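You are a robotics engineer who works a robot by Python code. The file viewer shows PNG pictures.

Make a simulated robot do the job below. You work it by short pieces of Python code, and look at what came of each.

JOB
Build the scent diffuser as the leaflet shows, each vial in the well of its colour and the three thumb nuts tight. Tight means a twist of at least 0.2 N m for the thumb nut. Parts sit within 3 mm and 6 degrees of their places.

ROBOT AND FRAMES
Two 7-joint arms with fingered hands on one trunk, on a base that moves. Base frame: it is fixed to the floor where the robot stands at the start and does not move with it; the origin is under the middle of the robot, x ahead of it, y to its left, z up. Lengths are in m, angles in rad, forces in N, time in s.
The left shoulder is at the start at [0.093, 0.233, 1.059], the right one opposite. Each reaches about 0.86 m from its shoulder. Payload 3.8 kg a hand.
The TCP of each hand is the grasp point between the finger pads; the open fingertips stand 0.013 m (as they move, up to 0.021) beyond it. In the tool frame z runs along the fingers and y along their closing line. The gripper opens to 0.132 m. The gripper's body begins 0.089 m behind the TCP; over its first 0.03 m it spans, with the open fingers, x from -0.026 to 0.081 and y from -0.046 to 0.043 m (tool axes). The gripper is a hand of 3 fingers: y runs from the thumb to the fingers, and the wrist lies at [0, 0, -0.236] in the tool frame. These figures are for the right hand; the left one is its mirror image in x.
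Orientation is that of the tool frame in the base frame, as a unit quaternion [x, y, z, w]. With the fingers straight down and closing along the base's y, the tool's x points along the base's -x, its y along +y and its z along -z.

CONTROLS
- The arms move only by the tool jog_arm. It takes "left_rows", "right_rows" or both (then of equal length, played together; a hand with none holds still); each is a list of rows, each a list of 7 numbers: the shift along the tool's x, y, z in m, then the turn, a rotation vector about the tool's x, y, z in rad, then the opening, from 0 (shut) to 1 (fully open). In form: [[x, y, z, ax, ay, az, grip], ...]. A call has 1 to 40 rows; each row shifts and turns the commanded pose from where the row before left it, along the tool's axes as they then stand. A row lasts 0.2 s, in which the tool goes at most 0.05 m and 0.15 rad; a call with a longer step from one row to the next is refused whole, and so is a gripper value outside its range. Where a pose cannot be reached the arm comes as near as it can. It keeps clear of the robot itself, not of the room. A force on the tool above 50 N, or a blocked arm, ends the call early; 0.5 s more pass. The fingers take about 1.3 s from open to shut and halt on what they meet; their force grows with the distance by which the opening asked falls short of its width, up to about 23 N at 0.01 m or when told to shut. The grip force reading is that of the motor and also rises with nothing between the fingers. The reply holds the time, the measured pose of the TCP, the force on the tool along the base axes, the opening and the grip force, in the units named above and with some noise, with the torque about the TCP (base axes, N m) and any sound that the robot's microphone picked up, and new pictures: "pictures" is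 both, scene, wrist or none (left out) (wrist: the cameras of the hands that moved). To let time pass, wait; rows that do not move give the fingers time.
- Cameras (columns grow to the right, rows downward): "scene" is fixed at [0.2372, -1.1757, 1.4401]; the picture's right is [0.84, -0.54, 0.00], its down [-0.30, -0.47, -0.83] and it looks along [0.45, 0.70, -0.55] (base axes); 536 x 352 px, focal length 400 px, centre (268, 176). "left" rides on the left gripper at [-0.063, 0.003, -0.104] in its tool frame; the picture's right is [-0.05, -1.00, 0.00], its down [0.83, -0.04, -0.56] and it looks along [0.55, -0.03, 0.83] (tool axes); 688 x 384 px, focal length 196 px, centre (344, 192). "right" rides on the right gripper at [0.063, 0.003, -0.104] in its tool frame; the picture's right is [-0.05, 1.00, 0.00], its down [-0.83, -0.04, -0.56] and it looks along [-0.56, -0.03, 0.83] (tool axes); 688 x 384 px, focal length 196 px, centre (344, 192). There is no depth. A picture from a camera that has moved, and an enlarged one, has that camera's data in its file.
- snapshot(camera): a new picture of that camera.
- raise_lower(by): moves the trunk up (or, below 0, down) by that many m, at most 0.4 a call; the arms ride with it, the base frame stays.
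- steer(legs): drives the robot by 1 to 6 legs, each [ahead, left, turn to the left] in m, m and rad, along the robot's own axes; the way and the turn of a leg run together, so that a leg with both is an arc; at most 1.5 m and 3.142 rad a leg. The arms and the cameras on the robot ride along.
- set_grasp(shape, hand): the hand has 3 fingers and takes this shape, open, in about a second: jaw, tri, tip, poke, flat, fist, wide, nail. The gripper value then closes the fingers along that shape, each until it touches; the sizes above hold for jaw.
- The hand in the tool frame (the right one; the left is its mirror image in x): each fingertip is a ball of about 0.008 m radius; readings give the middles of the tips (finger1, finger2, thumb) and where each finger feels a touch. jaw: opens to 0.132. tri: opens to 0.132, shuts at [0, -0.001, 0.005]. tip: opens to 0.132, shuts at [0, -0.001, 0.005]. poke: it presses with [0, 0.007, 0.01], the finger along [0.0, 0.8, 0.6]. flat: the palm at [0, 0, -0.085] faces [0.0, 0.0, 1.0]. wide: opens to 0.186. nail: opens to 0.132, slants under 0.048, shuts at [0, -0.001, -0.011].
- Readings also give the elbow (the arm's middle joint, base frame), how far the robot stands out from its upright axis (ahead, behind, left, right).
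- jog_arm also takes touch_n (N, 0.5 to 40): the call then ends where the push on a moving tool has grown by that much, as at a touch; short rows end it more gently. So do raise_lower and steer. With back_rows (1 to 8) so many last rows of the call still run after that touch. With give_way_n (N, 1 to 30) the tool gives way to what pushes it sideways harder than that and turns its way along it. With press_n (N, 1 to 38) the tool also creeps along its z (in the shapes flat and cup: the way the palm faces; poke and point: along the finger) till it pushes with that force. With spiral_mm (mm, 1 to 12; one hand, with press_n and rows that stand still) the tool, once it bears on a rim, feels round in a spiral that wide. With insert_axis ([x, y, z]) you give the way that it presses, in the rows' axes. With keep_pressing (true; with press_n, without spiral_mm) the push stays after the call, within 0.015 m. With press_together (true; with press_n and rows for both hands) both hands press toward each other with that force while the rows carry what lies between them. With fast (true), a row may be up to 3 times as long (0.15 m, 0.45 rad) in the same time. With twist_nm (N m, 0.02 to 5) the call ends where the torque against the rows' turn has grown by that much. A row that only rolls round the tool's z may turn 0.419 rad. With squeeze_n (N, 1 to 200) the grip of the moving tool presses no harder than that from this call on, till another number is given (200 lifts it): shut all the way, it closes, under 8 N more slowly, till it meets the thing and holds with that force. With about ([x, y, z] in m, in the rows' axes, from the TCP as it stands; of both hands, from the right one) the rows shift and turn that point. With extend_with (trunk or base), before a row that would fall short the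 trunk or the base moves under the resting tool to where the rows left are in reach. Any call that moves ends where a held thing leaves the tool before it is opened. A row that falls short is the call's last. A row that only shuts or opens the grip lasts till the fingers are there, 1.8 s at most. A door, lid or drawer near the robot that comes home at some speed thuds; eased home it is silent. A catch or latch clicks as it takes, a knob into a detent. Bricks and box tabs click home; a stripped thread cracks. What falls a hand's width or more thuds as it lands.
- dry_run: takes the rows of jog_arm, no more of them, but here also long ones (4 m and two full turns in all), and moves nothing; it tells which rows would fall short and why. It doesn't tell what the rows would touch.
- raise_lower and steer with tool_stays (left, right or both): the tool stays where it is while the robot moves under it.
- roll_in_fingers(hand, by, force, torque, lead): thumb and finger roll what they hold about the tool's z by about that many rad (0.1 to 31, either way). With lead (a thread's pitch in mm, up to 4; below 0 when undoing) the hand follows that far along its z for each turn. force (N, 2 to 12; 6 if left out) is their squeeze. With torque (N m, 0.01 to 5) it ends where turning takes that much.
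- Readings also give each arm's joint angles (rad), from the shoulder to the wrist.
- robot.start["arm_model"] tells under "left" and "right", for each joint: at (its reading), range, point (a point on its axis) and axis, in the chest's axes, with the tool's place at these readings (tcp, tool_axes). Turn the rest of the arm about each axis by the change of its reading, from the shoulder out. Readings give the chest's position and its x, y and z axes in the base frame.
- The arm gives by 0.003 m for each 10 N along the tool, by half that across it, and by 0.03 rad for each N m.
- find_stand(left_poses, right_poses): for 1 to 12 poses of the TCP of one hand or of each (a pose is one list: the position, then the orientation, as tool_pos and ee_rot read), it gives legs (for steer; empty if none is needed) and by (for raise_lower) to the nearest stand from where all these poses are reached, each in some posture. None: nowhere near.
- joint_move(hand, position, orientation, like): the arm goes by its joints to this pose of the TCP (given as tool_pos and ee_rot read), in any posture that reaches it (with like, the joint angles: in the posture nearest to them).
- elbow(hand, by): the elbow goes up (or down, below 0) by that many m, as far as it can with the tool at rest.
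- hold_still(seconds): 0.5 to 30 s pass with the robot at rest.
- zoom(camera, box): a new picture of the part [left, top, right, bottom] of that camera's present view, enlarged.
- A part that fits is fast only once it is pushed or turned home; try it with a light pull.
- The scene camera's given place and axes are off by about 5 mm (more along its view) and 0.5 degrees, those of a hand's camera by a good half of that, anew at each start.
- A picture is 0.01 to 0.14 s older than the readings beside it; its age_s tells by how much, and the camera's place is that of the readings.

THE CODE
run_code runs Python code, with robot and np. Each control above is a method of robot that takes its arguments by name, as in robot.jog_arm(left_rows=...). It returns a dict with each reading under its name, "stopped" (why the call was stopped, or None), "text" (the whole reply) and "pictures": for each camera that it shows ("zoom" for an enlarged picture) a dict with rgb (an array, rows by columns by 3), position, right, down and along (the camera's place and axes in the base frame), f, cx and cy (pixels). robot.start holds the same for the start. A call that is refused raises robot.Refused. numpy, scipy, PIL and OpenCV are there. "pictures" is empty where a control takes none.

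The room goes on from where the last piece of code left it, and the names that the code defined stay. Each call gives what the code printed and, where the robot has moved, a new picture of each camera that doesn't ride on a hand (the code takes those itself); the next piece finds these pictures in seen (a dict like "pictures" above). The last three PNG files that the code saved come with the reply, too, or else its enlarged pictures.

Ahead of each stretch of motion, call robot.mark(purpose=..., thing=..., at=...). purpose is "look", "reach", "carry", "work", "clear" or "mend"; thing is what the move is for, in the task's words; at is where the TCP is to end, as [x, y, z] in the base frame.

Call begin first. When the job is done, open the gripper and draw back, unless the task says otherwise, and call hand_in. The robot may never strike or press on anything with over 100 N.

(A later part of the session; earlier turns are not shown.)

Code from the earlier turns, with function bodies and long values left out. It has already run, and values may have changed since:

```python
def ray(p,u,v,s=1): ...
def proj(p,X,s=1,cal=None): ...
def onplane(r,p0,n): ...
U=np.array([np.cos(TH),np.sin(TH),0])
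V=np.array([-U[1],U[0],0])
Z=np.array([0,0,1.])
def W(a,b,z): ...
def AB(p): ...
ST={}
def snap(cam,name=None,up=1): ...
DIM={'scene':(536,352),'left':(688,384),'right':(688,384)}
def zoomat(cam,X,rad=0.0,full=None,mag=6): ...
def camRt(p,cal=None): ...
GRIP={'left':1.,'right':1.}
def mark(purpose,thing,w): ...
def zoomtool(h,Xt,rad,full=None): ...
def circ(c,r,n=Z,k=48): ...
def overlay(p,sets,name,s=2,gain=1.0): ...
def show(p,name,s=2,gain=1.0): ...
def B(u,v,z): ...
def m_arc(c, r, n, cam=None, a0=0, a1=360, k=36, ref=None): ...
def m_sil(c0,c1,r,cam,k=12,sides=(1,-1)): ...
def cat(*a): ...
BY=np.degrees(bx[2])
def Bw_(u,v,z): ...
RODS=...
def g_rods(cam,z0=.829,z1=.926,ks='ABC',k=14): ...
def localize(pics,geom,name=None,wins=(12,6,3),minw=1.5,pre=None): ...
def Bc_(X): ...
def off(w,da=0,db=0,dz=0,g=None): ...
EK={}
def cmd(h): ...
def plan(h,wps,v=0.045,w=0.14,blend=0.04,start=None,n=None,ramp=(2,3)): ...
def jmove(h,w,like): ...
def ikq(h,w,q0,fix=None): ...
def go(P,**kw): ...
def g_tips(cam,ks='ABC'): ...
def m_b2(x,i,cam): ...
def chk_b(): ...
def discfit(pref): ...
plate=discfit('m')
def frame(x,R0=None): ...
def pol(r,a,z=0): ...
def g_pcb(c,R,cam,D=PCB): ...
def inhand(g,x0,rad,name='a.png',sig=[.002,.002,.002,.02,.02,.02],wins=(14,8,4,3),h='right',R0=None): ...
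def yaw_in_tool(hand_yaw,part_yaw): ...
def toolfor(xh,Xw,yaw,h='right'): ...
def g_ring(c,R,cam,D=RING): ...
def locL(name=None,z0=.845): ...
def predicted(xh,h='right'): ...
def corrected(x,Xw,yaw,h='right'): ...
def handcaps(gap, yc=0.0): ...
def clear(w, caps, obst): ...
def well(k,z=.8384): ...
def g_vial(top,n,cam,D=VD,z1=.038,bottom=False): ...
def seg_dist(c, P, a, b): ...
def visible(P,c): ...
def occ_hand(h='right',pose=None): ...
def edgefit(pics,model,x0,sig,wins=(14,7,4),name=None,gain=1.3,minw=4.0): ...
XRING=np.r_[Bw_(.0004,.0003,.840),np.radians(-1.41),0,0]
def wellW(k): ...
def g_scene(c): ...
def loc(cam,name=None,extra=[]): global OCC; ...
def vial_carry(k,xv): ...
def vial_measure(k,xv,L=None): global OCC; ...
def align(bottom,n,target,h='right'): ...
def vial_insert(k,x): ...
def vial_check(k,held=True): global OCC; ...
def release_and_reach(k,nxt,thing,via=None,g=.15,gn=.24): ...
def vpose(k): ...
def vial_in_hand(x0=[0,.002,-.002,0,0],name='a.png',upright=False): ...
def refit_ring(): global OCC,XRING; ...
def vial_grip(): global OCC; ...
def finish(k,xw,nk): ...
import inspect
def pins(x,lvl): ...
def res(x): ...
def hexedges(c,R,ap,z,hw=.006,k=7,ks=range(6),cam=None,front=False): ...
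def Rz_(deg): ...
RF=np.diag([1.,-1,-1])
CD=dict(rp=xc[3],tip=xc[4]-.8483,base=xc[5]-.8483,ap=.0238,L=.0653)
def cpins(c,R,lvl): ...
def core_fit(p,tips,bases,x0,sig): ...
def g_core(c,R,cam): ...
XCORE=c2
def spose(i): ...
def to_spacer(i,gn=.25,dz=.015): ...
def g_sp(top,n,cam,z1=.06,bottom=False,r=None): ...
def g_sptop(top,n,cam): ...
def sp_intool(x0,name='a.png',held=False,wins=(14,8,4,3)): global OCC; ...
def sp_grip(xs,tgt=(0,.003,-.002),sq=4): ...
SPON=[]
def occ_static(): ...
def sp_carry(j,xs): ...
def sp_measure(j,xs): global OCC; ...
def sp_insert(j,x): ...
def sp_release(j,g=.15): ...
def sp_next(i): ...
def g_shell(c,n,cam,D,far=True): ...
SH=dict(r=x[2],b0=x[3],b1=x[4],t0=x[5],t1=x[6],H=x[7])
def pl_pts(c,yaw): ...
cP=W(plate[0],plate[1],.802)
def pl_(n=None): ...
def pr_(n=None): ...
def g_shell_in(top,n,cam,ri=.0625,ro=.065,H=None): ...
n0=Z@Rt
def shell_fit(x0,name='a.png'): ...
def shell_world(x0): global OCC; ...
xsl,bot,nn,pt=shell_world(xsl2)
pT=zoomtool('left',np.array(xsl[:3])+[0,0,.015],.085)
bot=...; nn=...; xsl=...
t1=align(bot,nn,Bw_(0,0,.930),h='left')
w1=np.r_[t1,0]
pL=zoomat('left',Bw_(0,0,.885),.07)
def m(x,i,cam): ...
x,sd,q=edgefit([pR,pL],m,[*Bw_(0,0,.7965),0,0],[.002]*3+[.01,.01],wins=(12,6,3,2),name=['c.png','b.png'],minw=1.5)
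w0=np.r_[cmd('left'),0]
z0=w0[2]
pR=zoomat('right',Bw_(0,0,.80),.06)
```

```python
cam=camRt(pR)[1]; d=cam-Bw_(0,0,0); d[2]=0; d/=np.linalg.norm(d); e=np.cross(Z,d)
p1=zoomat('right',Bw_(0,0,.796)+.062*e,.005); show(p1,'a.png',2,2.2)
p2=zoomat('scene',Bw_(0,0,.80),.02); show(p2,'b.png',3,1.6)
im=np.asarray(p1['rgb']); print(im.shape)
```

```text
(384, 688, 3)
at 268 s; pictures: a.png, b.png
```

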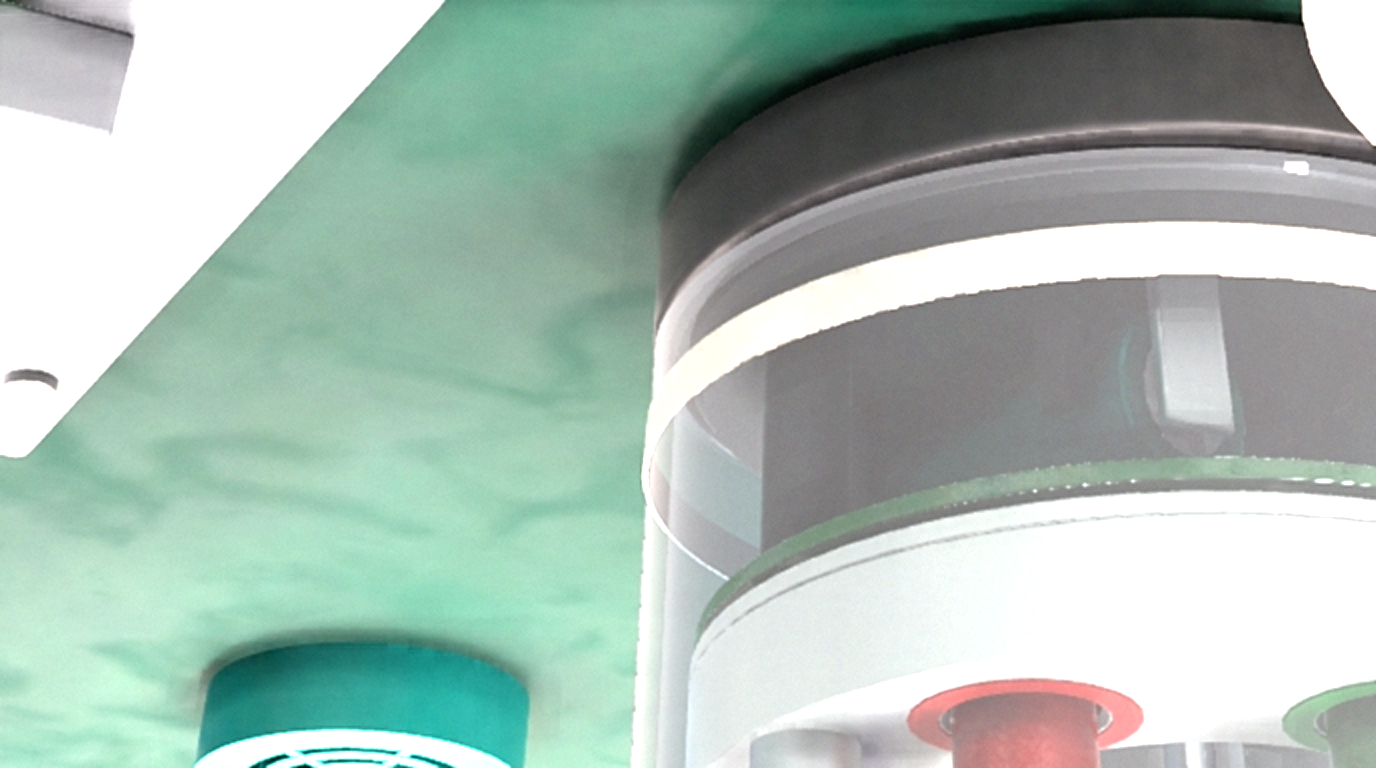

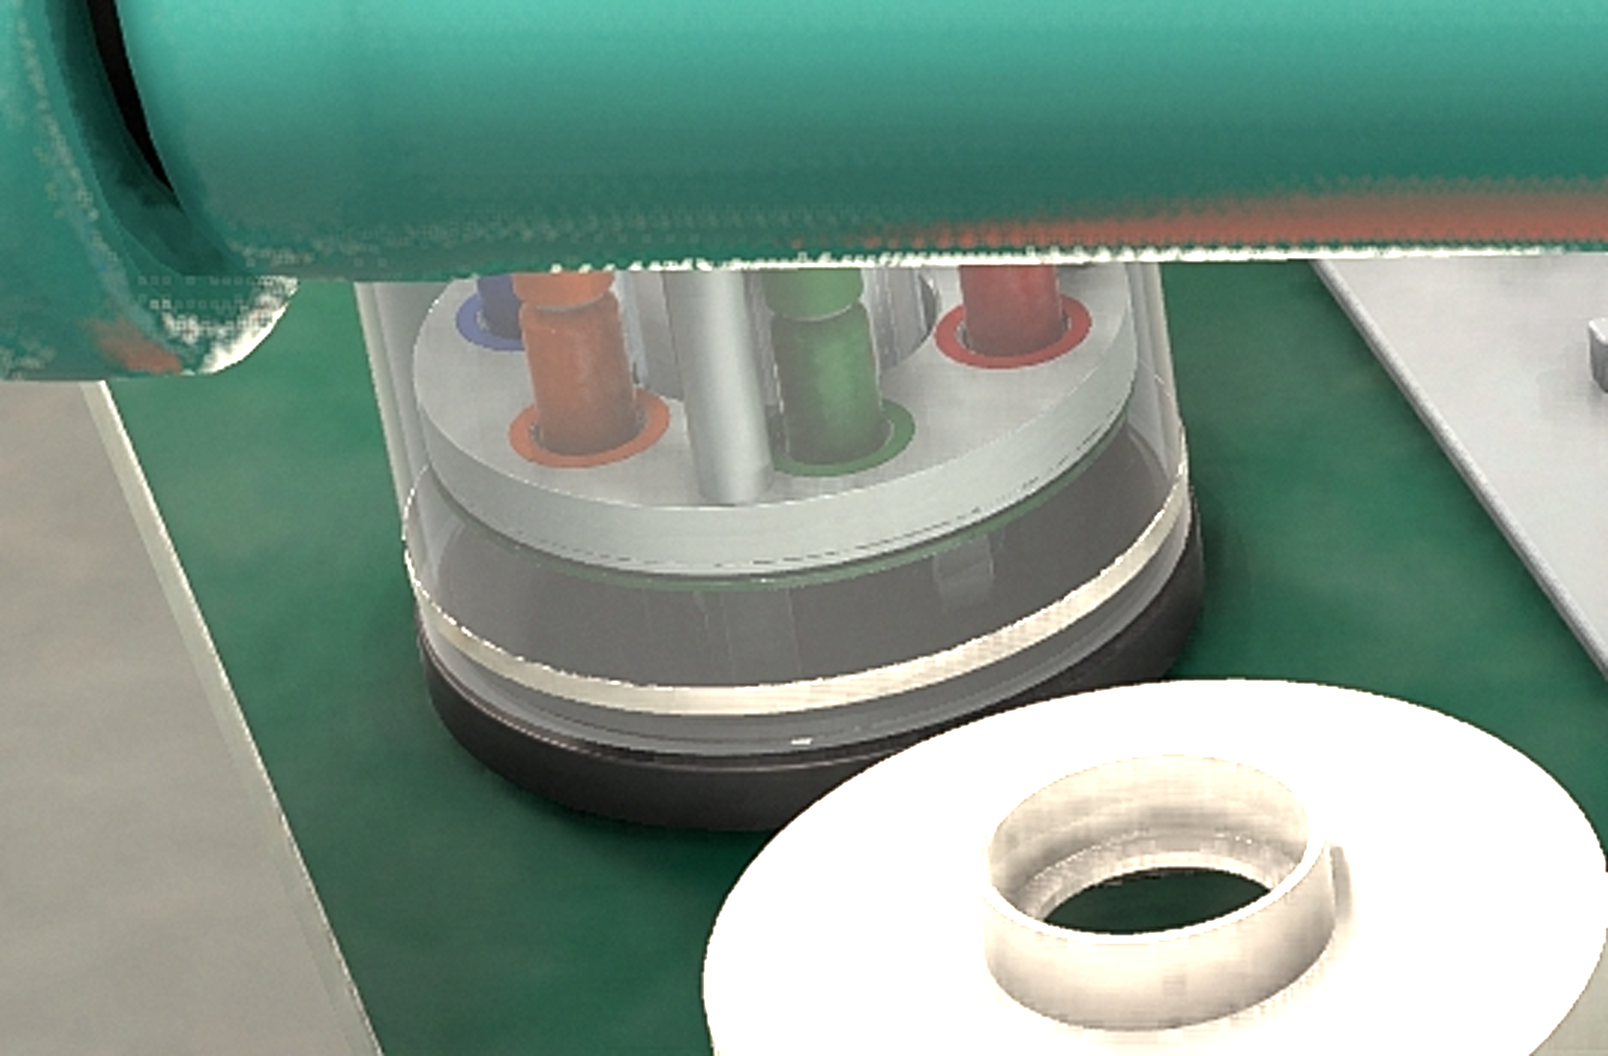

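```python
mark('work','shell',off(cmd('left'),dz=-.002)); w0=np.r_[cmd('left'),0]; z0=w0[2]
r=go({'left':np.array([w0]+[off(w0,0,0,-d) for d in(.002,.004,.006,.008,.010,.012)])},touch_n=20); print(cmd('left')[2]-z0, [l for l in r['text'].split('\n') if 'heard' in l])
pR=zoomat('right',Bw_(0,0,.80),.06); show(pR,'c.png',gain=1.5)
```

```text
left at [  0.5504  -0.1066   0.9011  91.7253   0.3704 -11.8706] F [ 1.5 -2.2 13.3] T [0.0, 0.07, 0.01] gap 0.1262 gf 12.2 q [1.805, 0.883, -1.499, 2.292, -1.6, 1.552, 1.641]
t 269.2 ['left_touch: [[-0.0109, 0.065, -0.0038], [0.0094, 0.0648, -0.0038], [-0.0001, -0.0647, -0.0061]]']
-0.012025160237455257 []
at 269 s; pictures: scene, c.png
```

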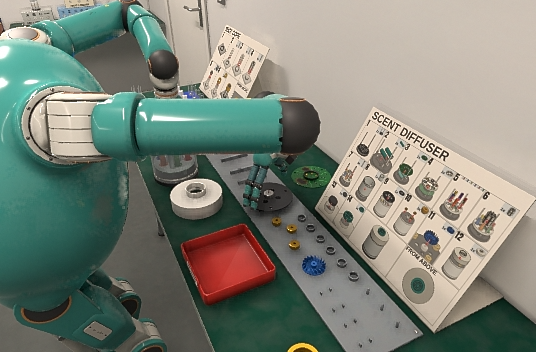

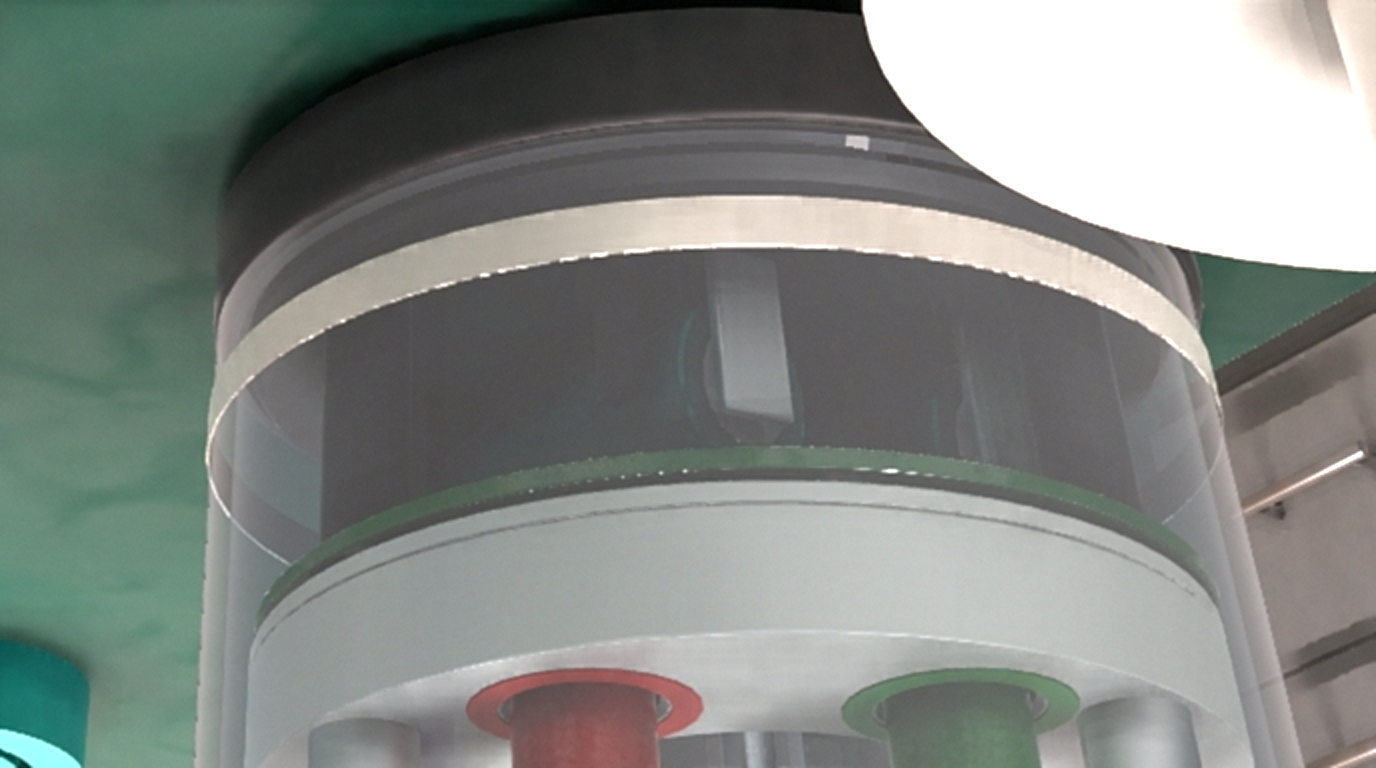

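```python
cam=camRt(pR)[1]; d=cam-Bw_(0,0,0); d[2]=0; d/=np.linalg.norm(d)
for nm,v,r_ in(('ring top',632,.0588),('ring line',503,.0588),('ring bottom',482,.0588),('pcb top',470,.0598),('pcb bottom',447,.0598),('band top',249,.0652),('band bottom',196,.0652),('shell bottom',122,.065),('rim',113,.066),('base bottom',8,.066)):
    print(nm,onplane(ray(pR,760,v,2),Bw_(0,0,0)+d*r_,d)[2].round(4))
pB=zoomat('right',W(.885,-.335,.787),.04); show(pB,'a.png',2,1.4)
pS=zoomat('scene',W(.885,-.335,.787),.04); show(pS,'b.png',3,1.4)
```

```text
ring top 0.8396
ring line 0.8288
ring bottom 0.827
pcb top 0.8262
pcb bottom 0.8242
band top 0.8075
band bottom 0.8022
shell bottom 0.7944
rim 0.7938
base bottom 0.7822
at 269 s; pictures: a.png, b.png
```

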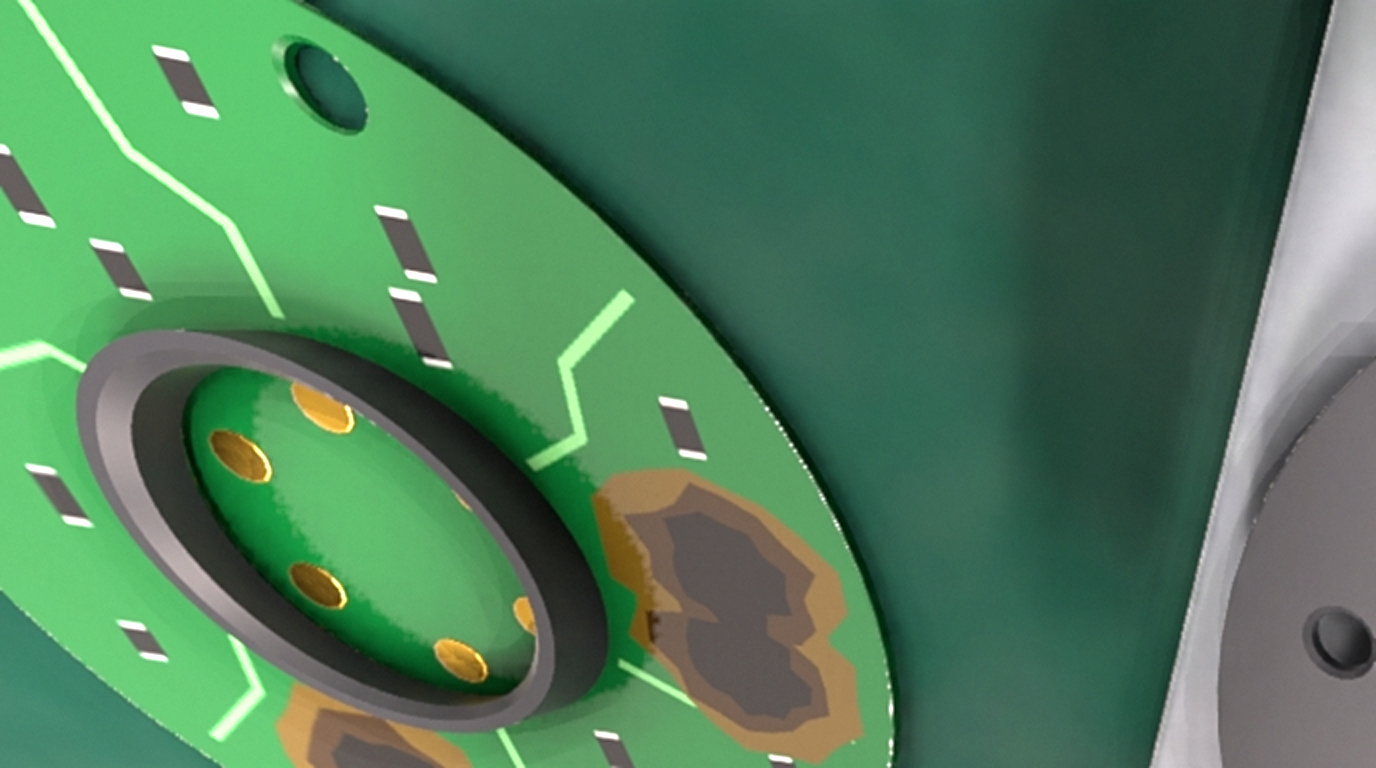

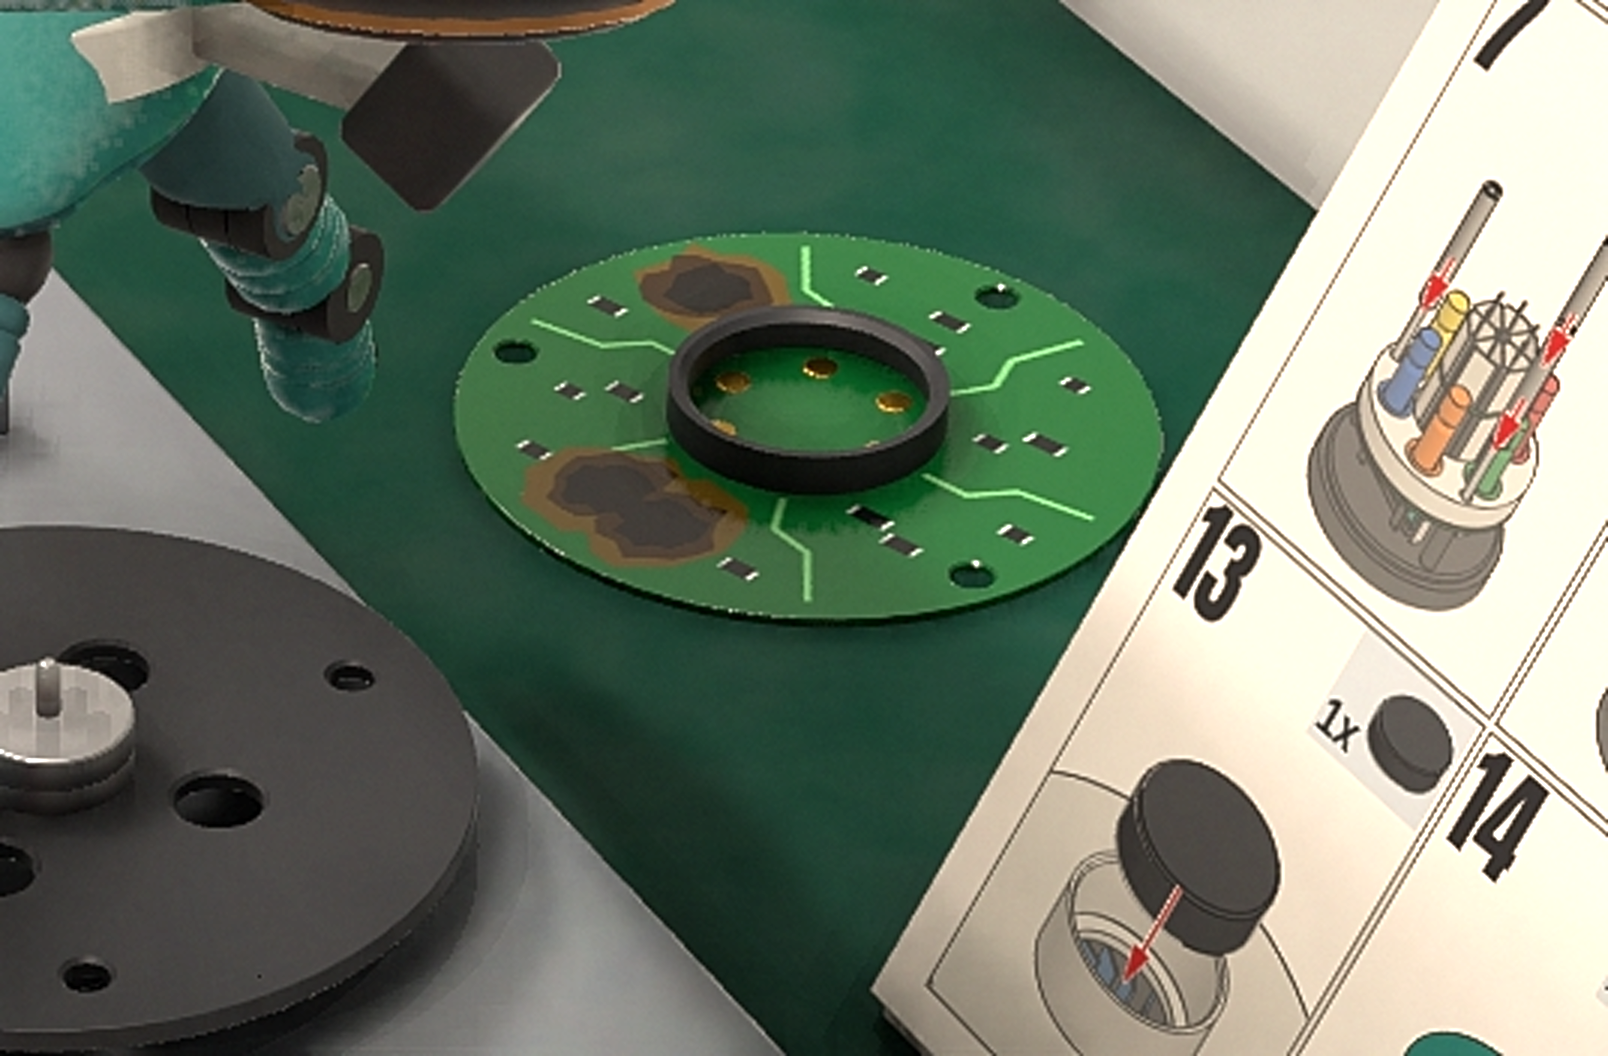

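```python
OCC=occ_static()+occ_hand('left'); pL=zoomat('left',Bw_(0,0,.885),.07)
localize([pL],lambda c,i:cat(g_ring(*frame(XRING),c),m_arc(XRING[:3],.0586,Z,c,k=60),g_tips(c)),wins=(10,6,3)); OCC=[]
pc=zoomat('left',Bw_(0,0,.885),.03); Rw=Rz_(28.3)
x,sd,q=edgefit([pc],lambda x,i,cam:hexedges(*frame(x,Rw),CD['ap'],0),[*XCORE,0,0,0],[.0003,.0003,.002,.01,.004,.004],wins=(5,3,2),minw=1.5); print(Bc_(x[:3]),sd*1000,q)
c2,R2=frame(x,Rw); overlay(pc,[cpins(c2,R2,0),cpins(c2,R2,1),hexedges(c2,R2,CD['ap'],0)[0]],'a.png',gain=1.4)
```

```text
view left [ 0.07  0.83  0.47 -1.47  0.27  0.18] sd [0.17 0.21 0.19 1.15 1.08 1.29] (0.82, 0.26, [176])
[0.0003 0.0003 0.8939] [0.0735 0.0996 0.2594 7.7048 3.8669 3.903 ] (0.67, 0.39, [42])
at 269 s; pictures: a.png
```

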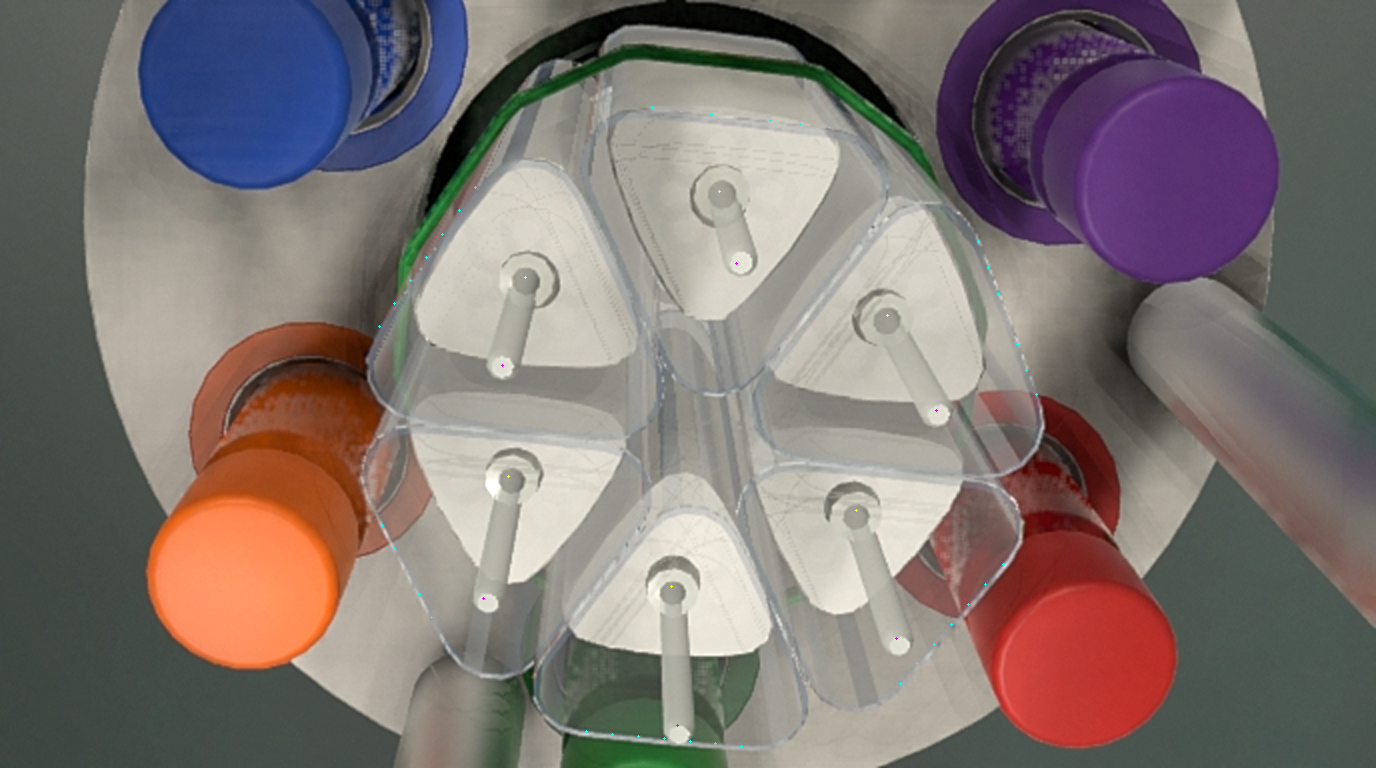

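```python
PL=dict(R=.065,rh=.0041,rb=.028,hb=.0070,t=.004)
def g_plate(c,R,cam,D=None):
    D=D or PL; n=R[:,2]
    return cat(m_arc(c,D['R'],n,cam,k=90),*[m_arc(c+R@pol(.052,a),D['rh'],n,cam,k=16) for a in(0,110,250)],*[m_arc(c+R@pol(D['rb'],45+90*k),D['hb'],n,cam,k=16) for k in range(4)])
pt,Rt=EK['right'][:2]; t0=(cP-pt)@Rt; Rrel=RF.T@Rt.T@Rz_(plate[3]); y0=np.arctan2(Rrel[1,0],Rrel[0,0]); print(t0,np.degrees(y0))
pT=zoomtool('right',t0,.07)
def m(x,i,cam): return g_plate(*frame(x[:6],RF),cam,dict(R=x[6],rh=x[7],rb=x[8],hb=x[9]))
x,sd,q=edgefit([pT],m,[*t0,y0,0,0,.065,.004,.028,.007],[.002,.002,.002,.02,.01,.01,.001,.0005,.002,.001],wins=(14,8,4,3),name=['a.png'],minw=1.0,gain=1.6); print(x,np.degrees(x[3:6]),sd*1000,q)
```

```text
[-0.0001 -0.0012  0.0235] 57.7390556231407
[ 0.0013 -0.0033  0.0235  1.0059 -0.0013 -0.0008  0.0648  0.0042  0.027   0.0076] [57.631  -0.0735 -0.0478] [0.1216 0.0764 0.2627 1.8951 3.1678 3.059  0.1507 0.0752 0.1174 0.0744] (0.88, 0.21, [195])
at 269 s; pictures: a.png
```

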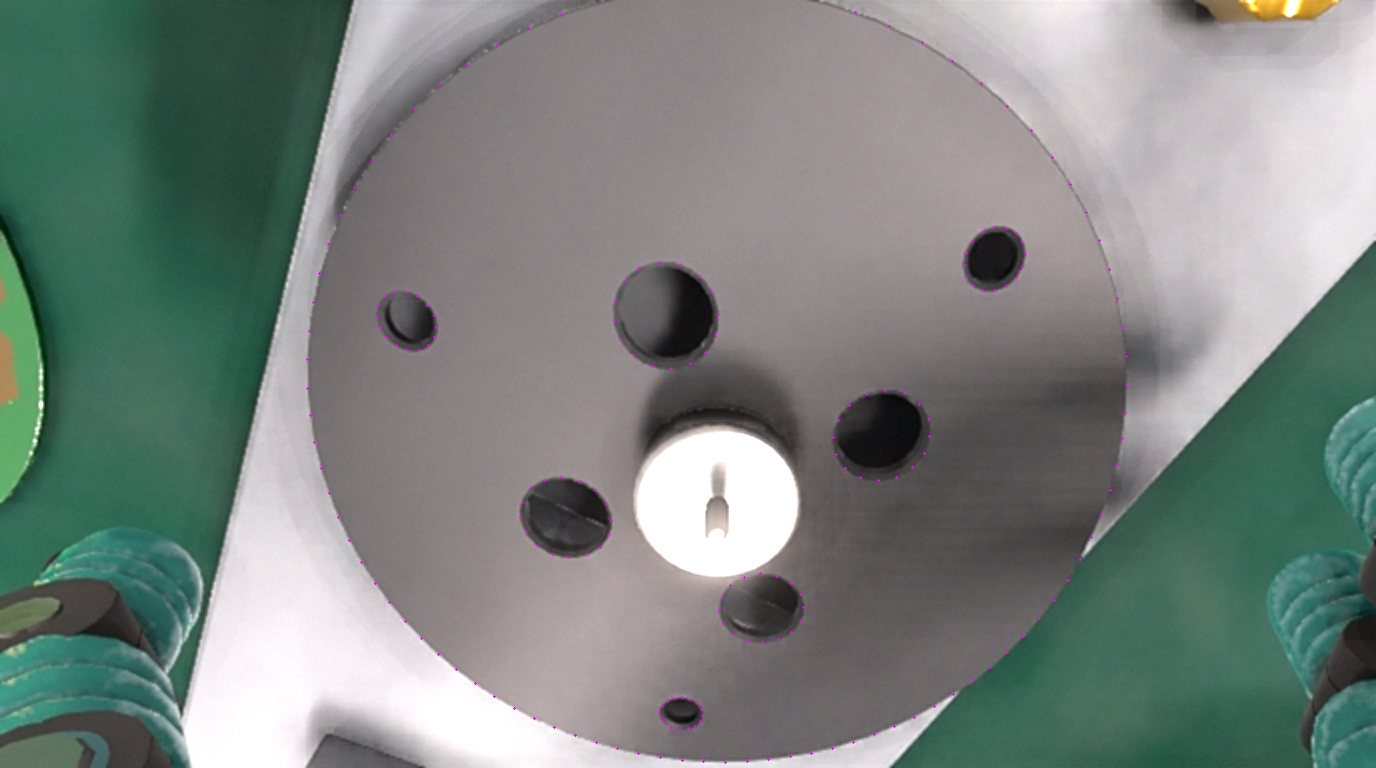

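```python
PL.update(R=x[6],rh=x[7],rb=x[8],hb=x[9]); xp=x[:6].copy()
WL=np.array([.58,.085,.955,86,0,14]); mark('clear','shell',WL)
w0=np.r_[cmd('left'),0]; A=np.array([w0,off(w0,0,0,.003,.80),off(w0,0,0,.004,.80),off(w0,0,0,.008,.81)])
GRIP['left']=.81; Bp=plan('left',[off(A[-1],0,0,.065,.85),(.57,.02,.985,88,0,2,.9),(*WL,.9)],blend=[.025,.04],ramp=(2,3),start=A[-1][:6]); GRIP['left']=0; PLf=np.vstack([A,Bp[1:]]); print(PLf.round(3))
v0=np.r_[cmd('right'),GRIP['right']]; d=AB(EK['right'][1]@(xp[:3]-[0,0,.0025])); v1=off(v0,*d); print(v1)
PR=[v0,off(v0,*(d*[.4,.4,.15]),.82),off(v0,*(d*[.9,.9,.45]),.80),off(v0,*(d*[1,1,.8]),.79),off(v1,g=.78),off(v1,g=.77),off(v1,g=.74),off(v1,g=.70)]
PR=np.array(PR+[off(v1,g=0)]*(len(PLf)-len(PR)))
r=go({'left':PLf,'right':PR},squeeze_n=11); print(ST['right_fingertips'])
xp=inhand(lambda c,R,cam:g_plate(c,R,cam),[0,0,.0025,xp[3],0,0],.075,name='a.png')
snap('left','b.png',2)
```

```text
[[  0.55   -0.106   0.897  91.782   0.076 -11.944   0.   ]
 [  0.55   -0.106   0.9    91.782   0.076 -11.944   0.8  ]
 [  0.55   -0.106   0.901  91.782   0.076 -11.944   0.8  ]
 [  0.55   -0.106   0.905  91.782   0.076 -11.944   0.81 ]
 [  0.55   -0.106   0.918  91.782   0.076 -11.944   0.818]
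 [  0.55   -0.106   0.944  91.782   0.076 -11.944   0.834]
 [  0.553  -0.085   0.973  91.138   0.063  -9.569   0.858]
 [  0.56   -0.046   0.977  89.981   0.04   -5.304   0.874]
 [  0.566  -0.007   0.981  88.822   0.017  -0.971   0.889]
 [  0.572   0.031   0.977  87.655   0.003   4.387   0.898]
 [  0.576   0.058   0.967  86.816   0.      9.103   0.9  ]
 [  0.579   0.076   0.959  86.272   0.     12.368   0.9  ]
 [  0.58    0.085   0.955  86.      0.     14.      0.9  ]]
[  0.7395  -0.3556   0.8044 121.9075  -0.0526   0.1328   0.83  ]
left at [ 0.5807  0.0854  0.9531 86.2824  0.0505 14.0138] F [-0.9  1.2  0.5] T [0.02, -0.04, 0.01] gap 0.1662 gf 0.1 q [1.546, 1.684, -1.302, 2.063, -1.183, 1.283, 0.431]
right at [  0.7387  -0.3548   0.8043 121.9892   0.       0.    ] F [-0.7  0.3  0.2] T [0.03, -0.07, 0.02] gap 0.125 gf 11.4 q [1.552, 0.97, -1.494, 1.789, -1.693, 1.257, 0.798]
t 272.0 ['right_touch: [[0.0109, 0.0633, 0.0039], [-0.0109, 0.0627, 0.0038], [0.0012, -0.0656, 0.0032]]']
[[0.0119, 0.0687, 0.0053], [-0.0127, 0.0678, 0.0066], [-0.0005, -0.072, 0.0057]]
in hand [ 0.001  -0.0009  0.0026] [57.62  0.12 -0.55] sd [0.0628 0.0815 0.1127] [0.12 0.18 0.17] (0.88, 0.21, [202])
at 272 s; pictures: scene, a.png, b.png
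```

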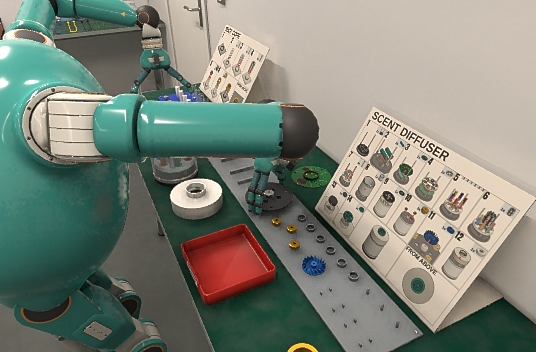

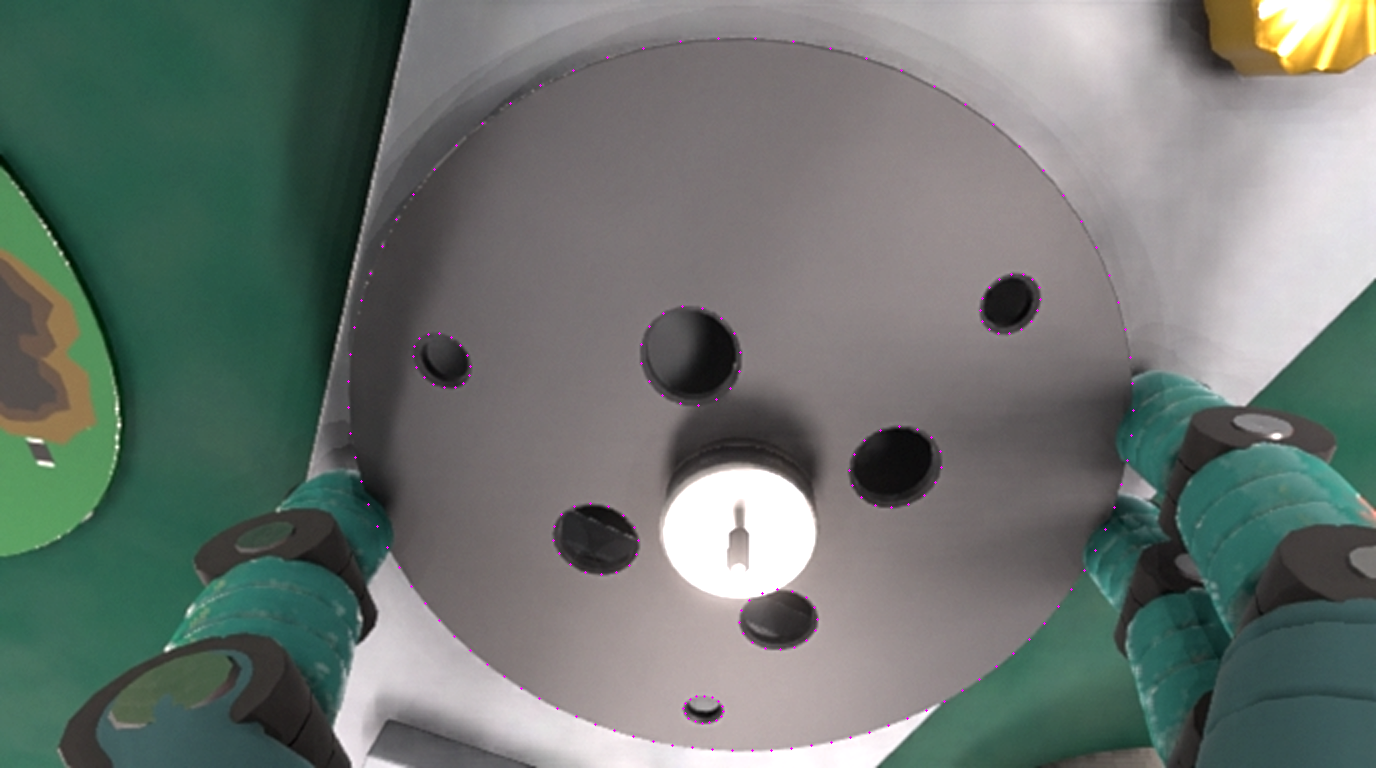

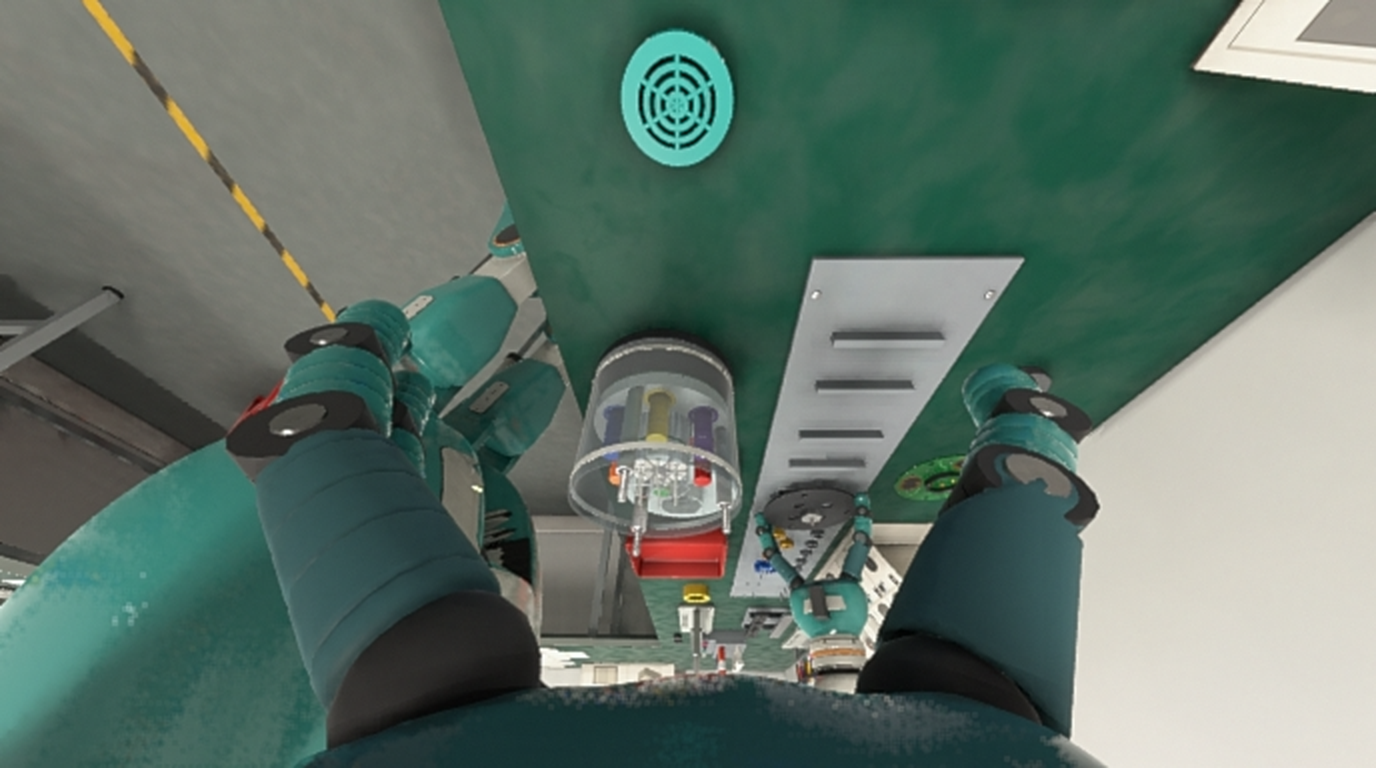

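```python
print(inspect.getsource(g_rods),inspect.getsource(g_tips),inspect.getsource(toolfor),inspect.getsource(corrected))
ZS=.794
def g_top(c,tips=True):
    G=[m_arc(Bw_(0,0,ZS+z),.0652,Z,c,-70,70,k=20) for z in(.0082,.0135)]+[m_arc(Bw_(0,0,.782),.066,Z,c,-60,60,k=16)]
    if tips: G+=[g_rods(c,.916,.927,k=8),g_tips(c)]
    return cat(*G)
OCC=[]; pL=zoomat('left',Bw_(0,0,.86),.10); localize([pL],lambda c,i:g_top(c),name=['b.png'],wins=(14,8,4,3))
hv=toolfor(xp,Bw_(0,0,.942),np.degrees(BY) if abs(BY)<.1 else BY,'right'); print(hv)
```

```text
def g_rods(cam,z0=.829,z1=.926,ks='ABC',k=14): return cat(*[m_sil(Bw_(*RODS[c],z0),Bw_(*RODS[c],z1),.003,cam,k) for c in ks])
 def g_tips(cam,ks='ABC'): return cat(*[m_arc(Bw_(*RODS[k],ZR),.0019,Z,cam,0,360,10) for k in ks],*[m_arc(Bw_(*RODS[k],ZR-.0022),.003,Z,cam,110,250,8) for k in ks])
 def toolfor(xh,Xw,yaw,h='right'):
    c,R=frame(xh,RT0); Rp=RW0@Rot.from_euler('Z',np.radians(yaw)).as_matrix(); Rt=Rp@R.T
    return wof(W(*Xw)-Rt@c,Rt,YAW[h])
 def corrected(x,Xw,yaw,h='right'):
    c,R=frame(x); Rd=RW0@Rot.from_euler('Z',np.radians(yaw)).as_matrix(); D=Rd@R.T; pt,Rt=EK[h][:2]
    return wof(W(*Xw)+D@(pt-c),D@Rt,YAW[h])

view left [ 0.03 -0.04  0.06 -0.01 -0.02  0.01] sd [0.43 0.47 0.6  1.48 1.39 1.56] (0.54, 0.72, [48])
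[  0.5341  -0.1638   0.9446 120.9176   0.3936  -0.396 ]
at 272 s; pictures: b.png
```

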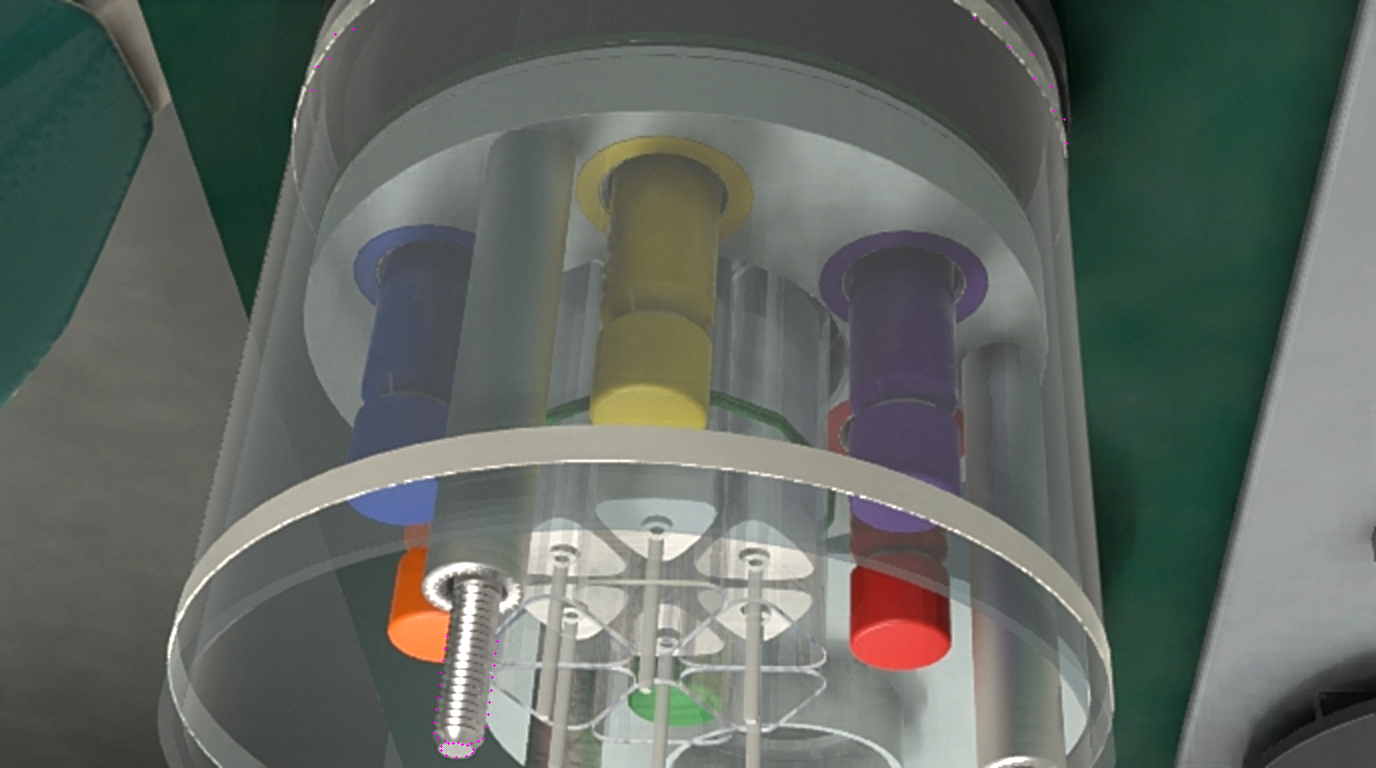

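```python
def zoompts(cam,P,pad=6,full=None,mag=6):
    full=full or snap(cam); w,h=DIM[cam]; pts=proj(full,np.asarray(P)); lo=pts.min(0)-pad; hi=pts.max(0)+pad
    c=(lo+hi)/2; e=hi-lo; k=min(1,max(1/mag,e[0]/w,e[1]/h)); bw,bh=w*k,h*k
    l=np.clip(c[0]-bw/2,0,w-bw);t=np.clip(c[1]-bh/2,0,h-bh)
    p=robot.zoom(camera=cam,box=[int(l),int(t),int(min(w,np.ceil(l+bw))),int(min(h,np.ceil(t+bh)))])['pictures']['zoom'];p['cam']=cam
    return p
def g_top(c,tips=True):
    G=[m_arc(Bw_(0,0,ZS+z),.0652,Z,c,-70,70,k=20) for z in(.0082,.0135)]+[m_arc(Bw_(0,0,.782),.066,Z,c,-60,60,k=16),m_arc(XRING[:3],.0586,Z,c,-70,70,k=24),*[m_arc(wellW(k),.0115,Z,c,-80,80,k=10) for k in 'oybprg' if (wellW(k)-XRING[:3])@(c-XRING[:3])>0]]
    if tips: G+=[g_rods(c,.916,.927,k=8),g_tips(c)]
    return cat(*G)
def locT(cam,name='b.png',occ=[]):
    global OCC
    OCC=occ_hand()+[(Bw_(*RODS[j],.84),Bw_(*RODS[j],.906),.0065) for j in SPON]+occ; f=snap(cam); p=zoompts(cam,g_top(camRt(f)[1])[0],full=f); localize([p],lambda c,i:g_top(c),name=[name],wins=(10,6,4,3)); OCC=[]; return p
pL=locT('left')
BYd=np.degrees(BY) if abs(BY)<.1 else BY
hv=toolfor(xp,B(0,0,.942),BYd,'right'); print(hv)
mark('carry','motor plate',(hv[0],hv[1],.917)); c1=cmd('right')
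P=plan('right',[off(c1,0,0,.08),(.68,-.28,.975,*hv[3:6]),off(hv,.004,-.005,.03),hv],v=.04,blend=[.04,.05,.02],ramp=(3,4)); print(P.round(3))
assert all(p[2]>.955 or p[2]>.94 and np.hypot(p[0]-hv[0],p[1]-hv[1])<.006 for p in P if np.hypot(p[0]-hv[0],p[1]-hv[1])<.15)
r=go({'right':P})
xp=inhand(lambda c,R,cam:g_plate(c,R,cam),xp,.075,name='a.png',wins=(8,4,3))
show(zoompts('left',np.vstack([circ(Bw_(0,0,.90),.07,Z,12),circ(Bw_(0,0,.955),.07,Z,12)])),'c.png',gain=1.3)
```

```text
view left [-0.02  0.5   1.43 -0.33  0.3   0.49] sd [0.43 0.45 0.44 1.37 1.36 1.41] (0.53, 0.54, [209])
[  0.5484  -0.1069   0.9446 120.9176   0.3936  -0.396 ]
[[  0.739  -0.355   0.804 121.919  -0.044   0.094   0.   ]
 [  0.739  -0.355   0.814 121.919  -0.044   0.094   0.   ]
 [  0.739  -0.355   0.833 121.919  -0.044   0.094   0.   ]
 [  0.738  -0.354   0.861 121.904  -0.037   0.087   0.   ]
 [  0.73   -0.343   0.896 121.754   0.029   0.013   0.   ]
 [  0.713  -0.322   0.924 121.48    0.148  -0.121   0.   ]
 [  0.696  -0.3     0.95  121.196   0.272  -0.26    0.   ]
 [  0.675  -0.274   0.968 120.995   0.36   -0.358   0.   ]
 [  0.653  -0.244   0.975 120.919   0.393  -0.395   0.   ]
 [  0.63   -0.214   0.975 120.918   0.394  -0.396   0.   ]
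 [  0.607  -0.183   0.975 120.918   0.394  -0.396   0.   ]
 [  0.583  -0.153   0.975 120.918   0.394  -0.396   0.   ]
 [  0.565  -0.129   0.975 120.918   0.394  -0.396   0.   ]
 [  0.553  -0.112   0.966 120.918   0.394  -0.396   0.   ]
 [  0.549  -0.108   0.952 120.918   0.394  -0.396   0.   ]
 [  0.548  -0.107   0.945 120.918   0.394  -0.396   0.   ]]
right at [  0.5461  -0.1048   0.9474 121.1621   0.2641  -0.4393] F [ 0.9 -0.3 -0.5] T [0.01, -0.03, 0.01] gap 0.1249 gf 10.9 q [1.984, 0.326, -1.375, 1.756, -1.456, 1.445, 1.477]
t 275.5 ['right_touch: [[0.0113, 0.0634, 0.0037], [-0.0108, 0.0628, 0.0041], [0.001, -0.0658, 0.0036]]']
in hand [ 0.0009 -0.001   0.003 ] [57.58 -0.09 -1.18] sd [0.0707 0.0923 0.1213] [0.16 0.19 0.19] (0.83, 0.25, [202])
at 275 s; pictures: scene, b.png, a.png, c.png
```

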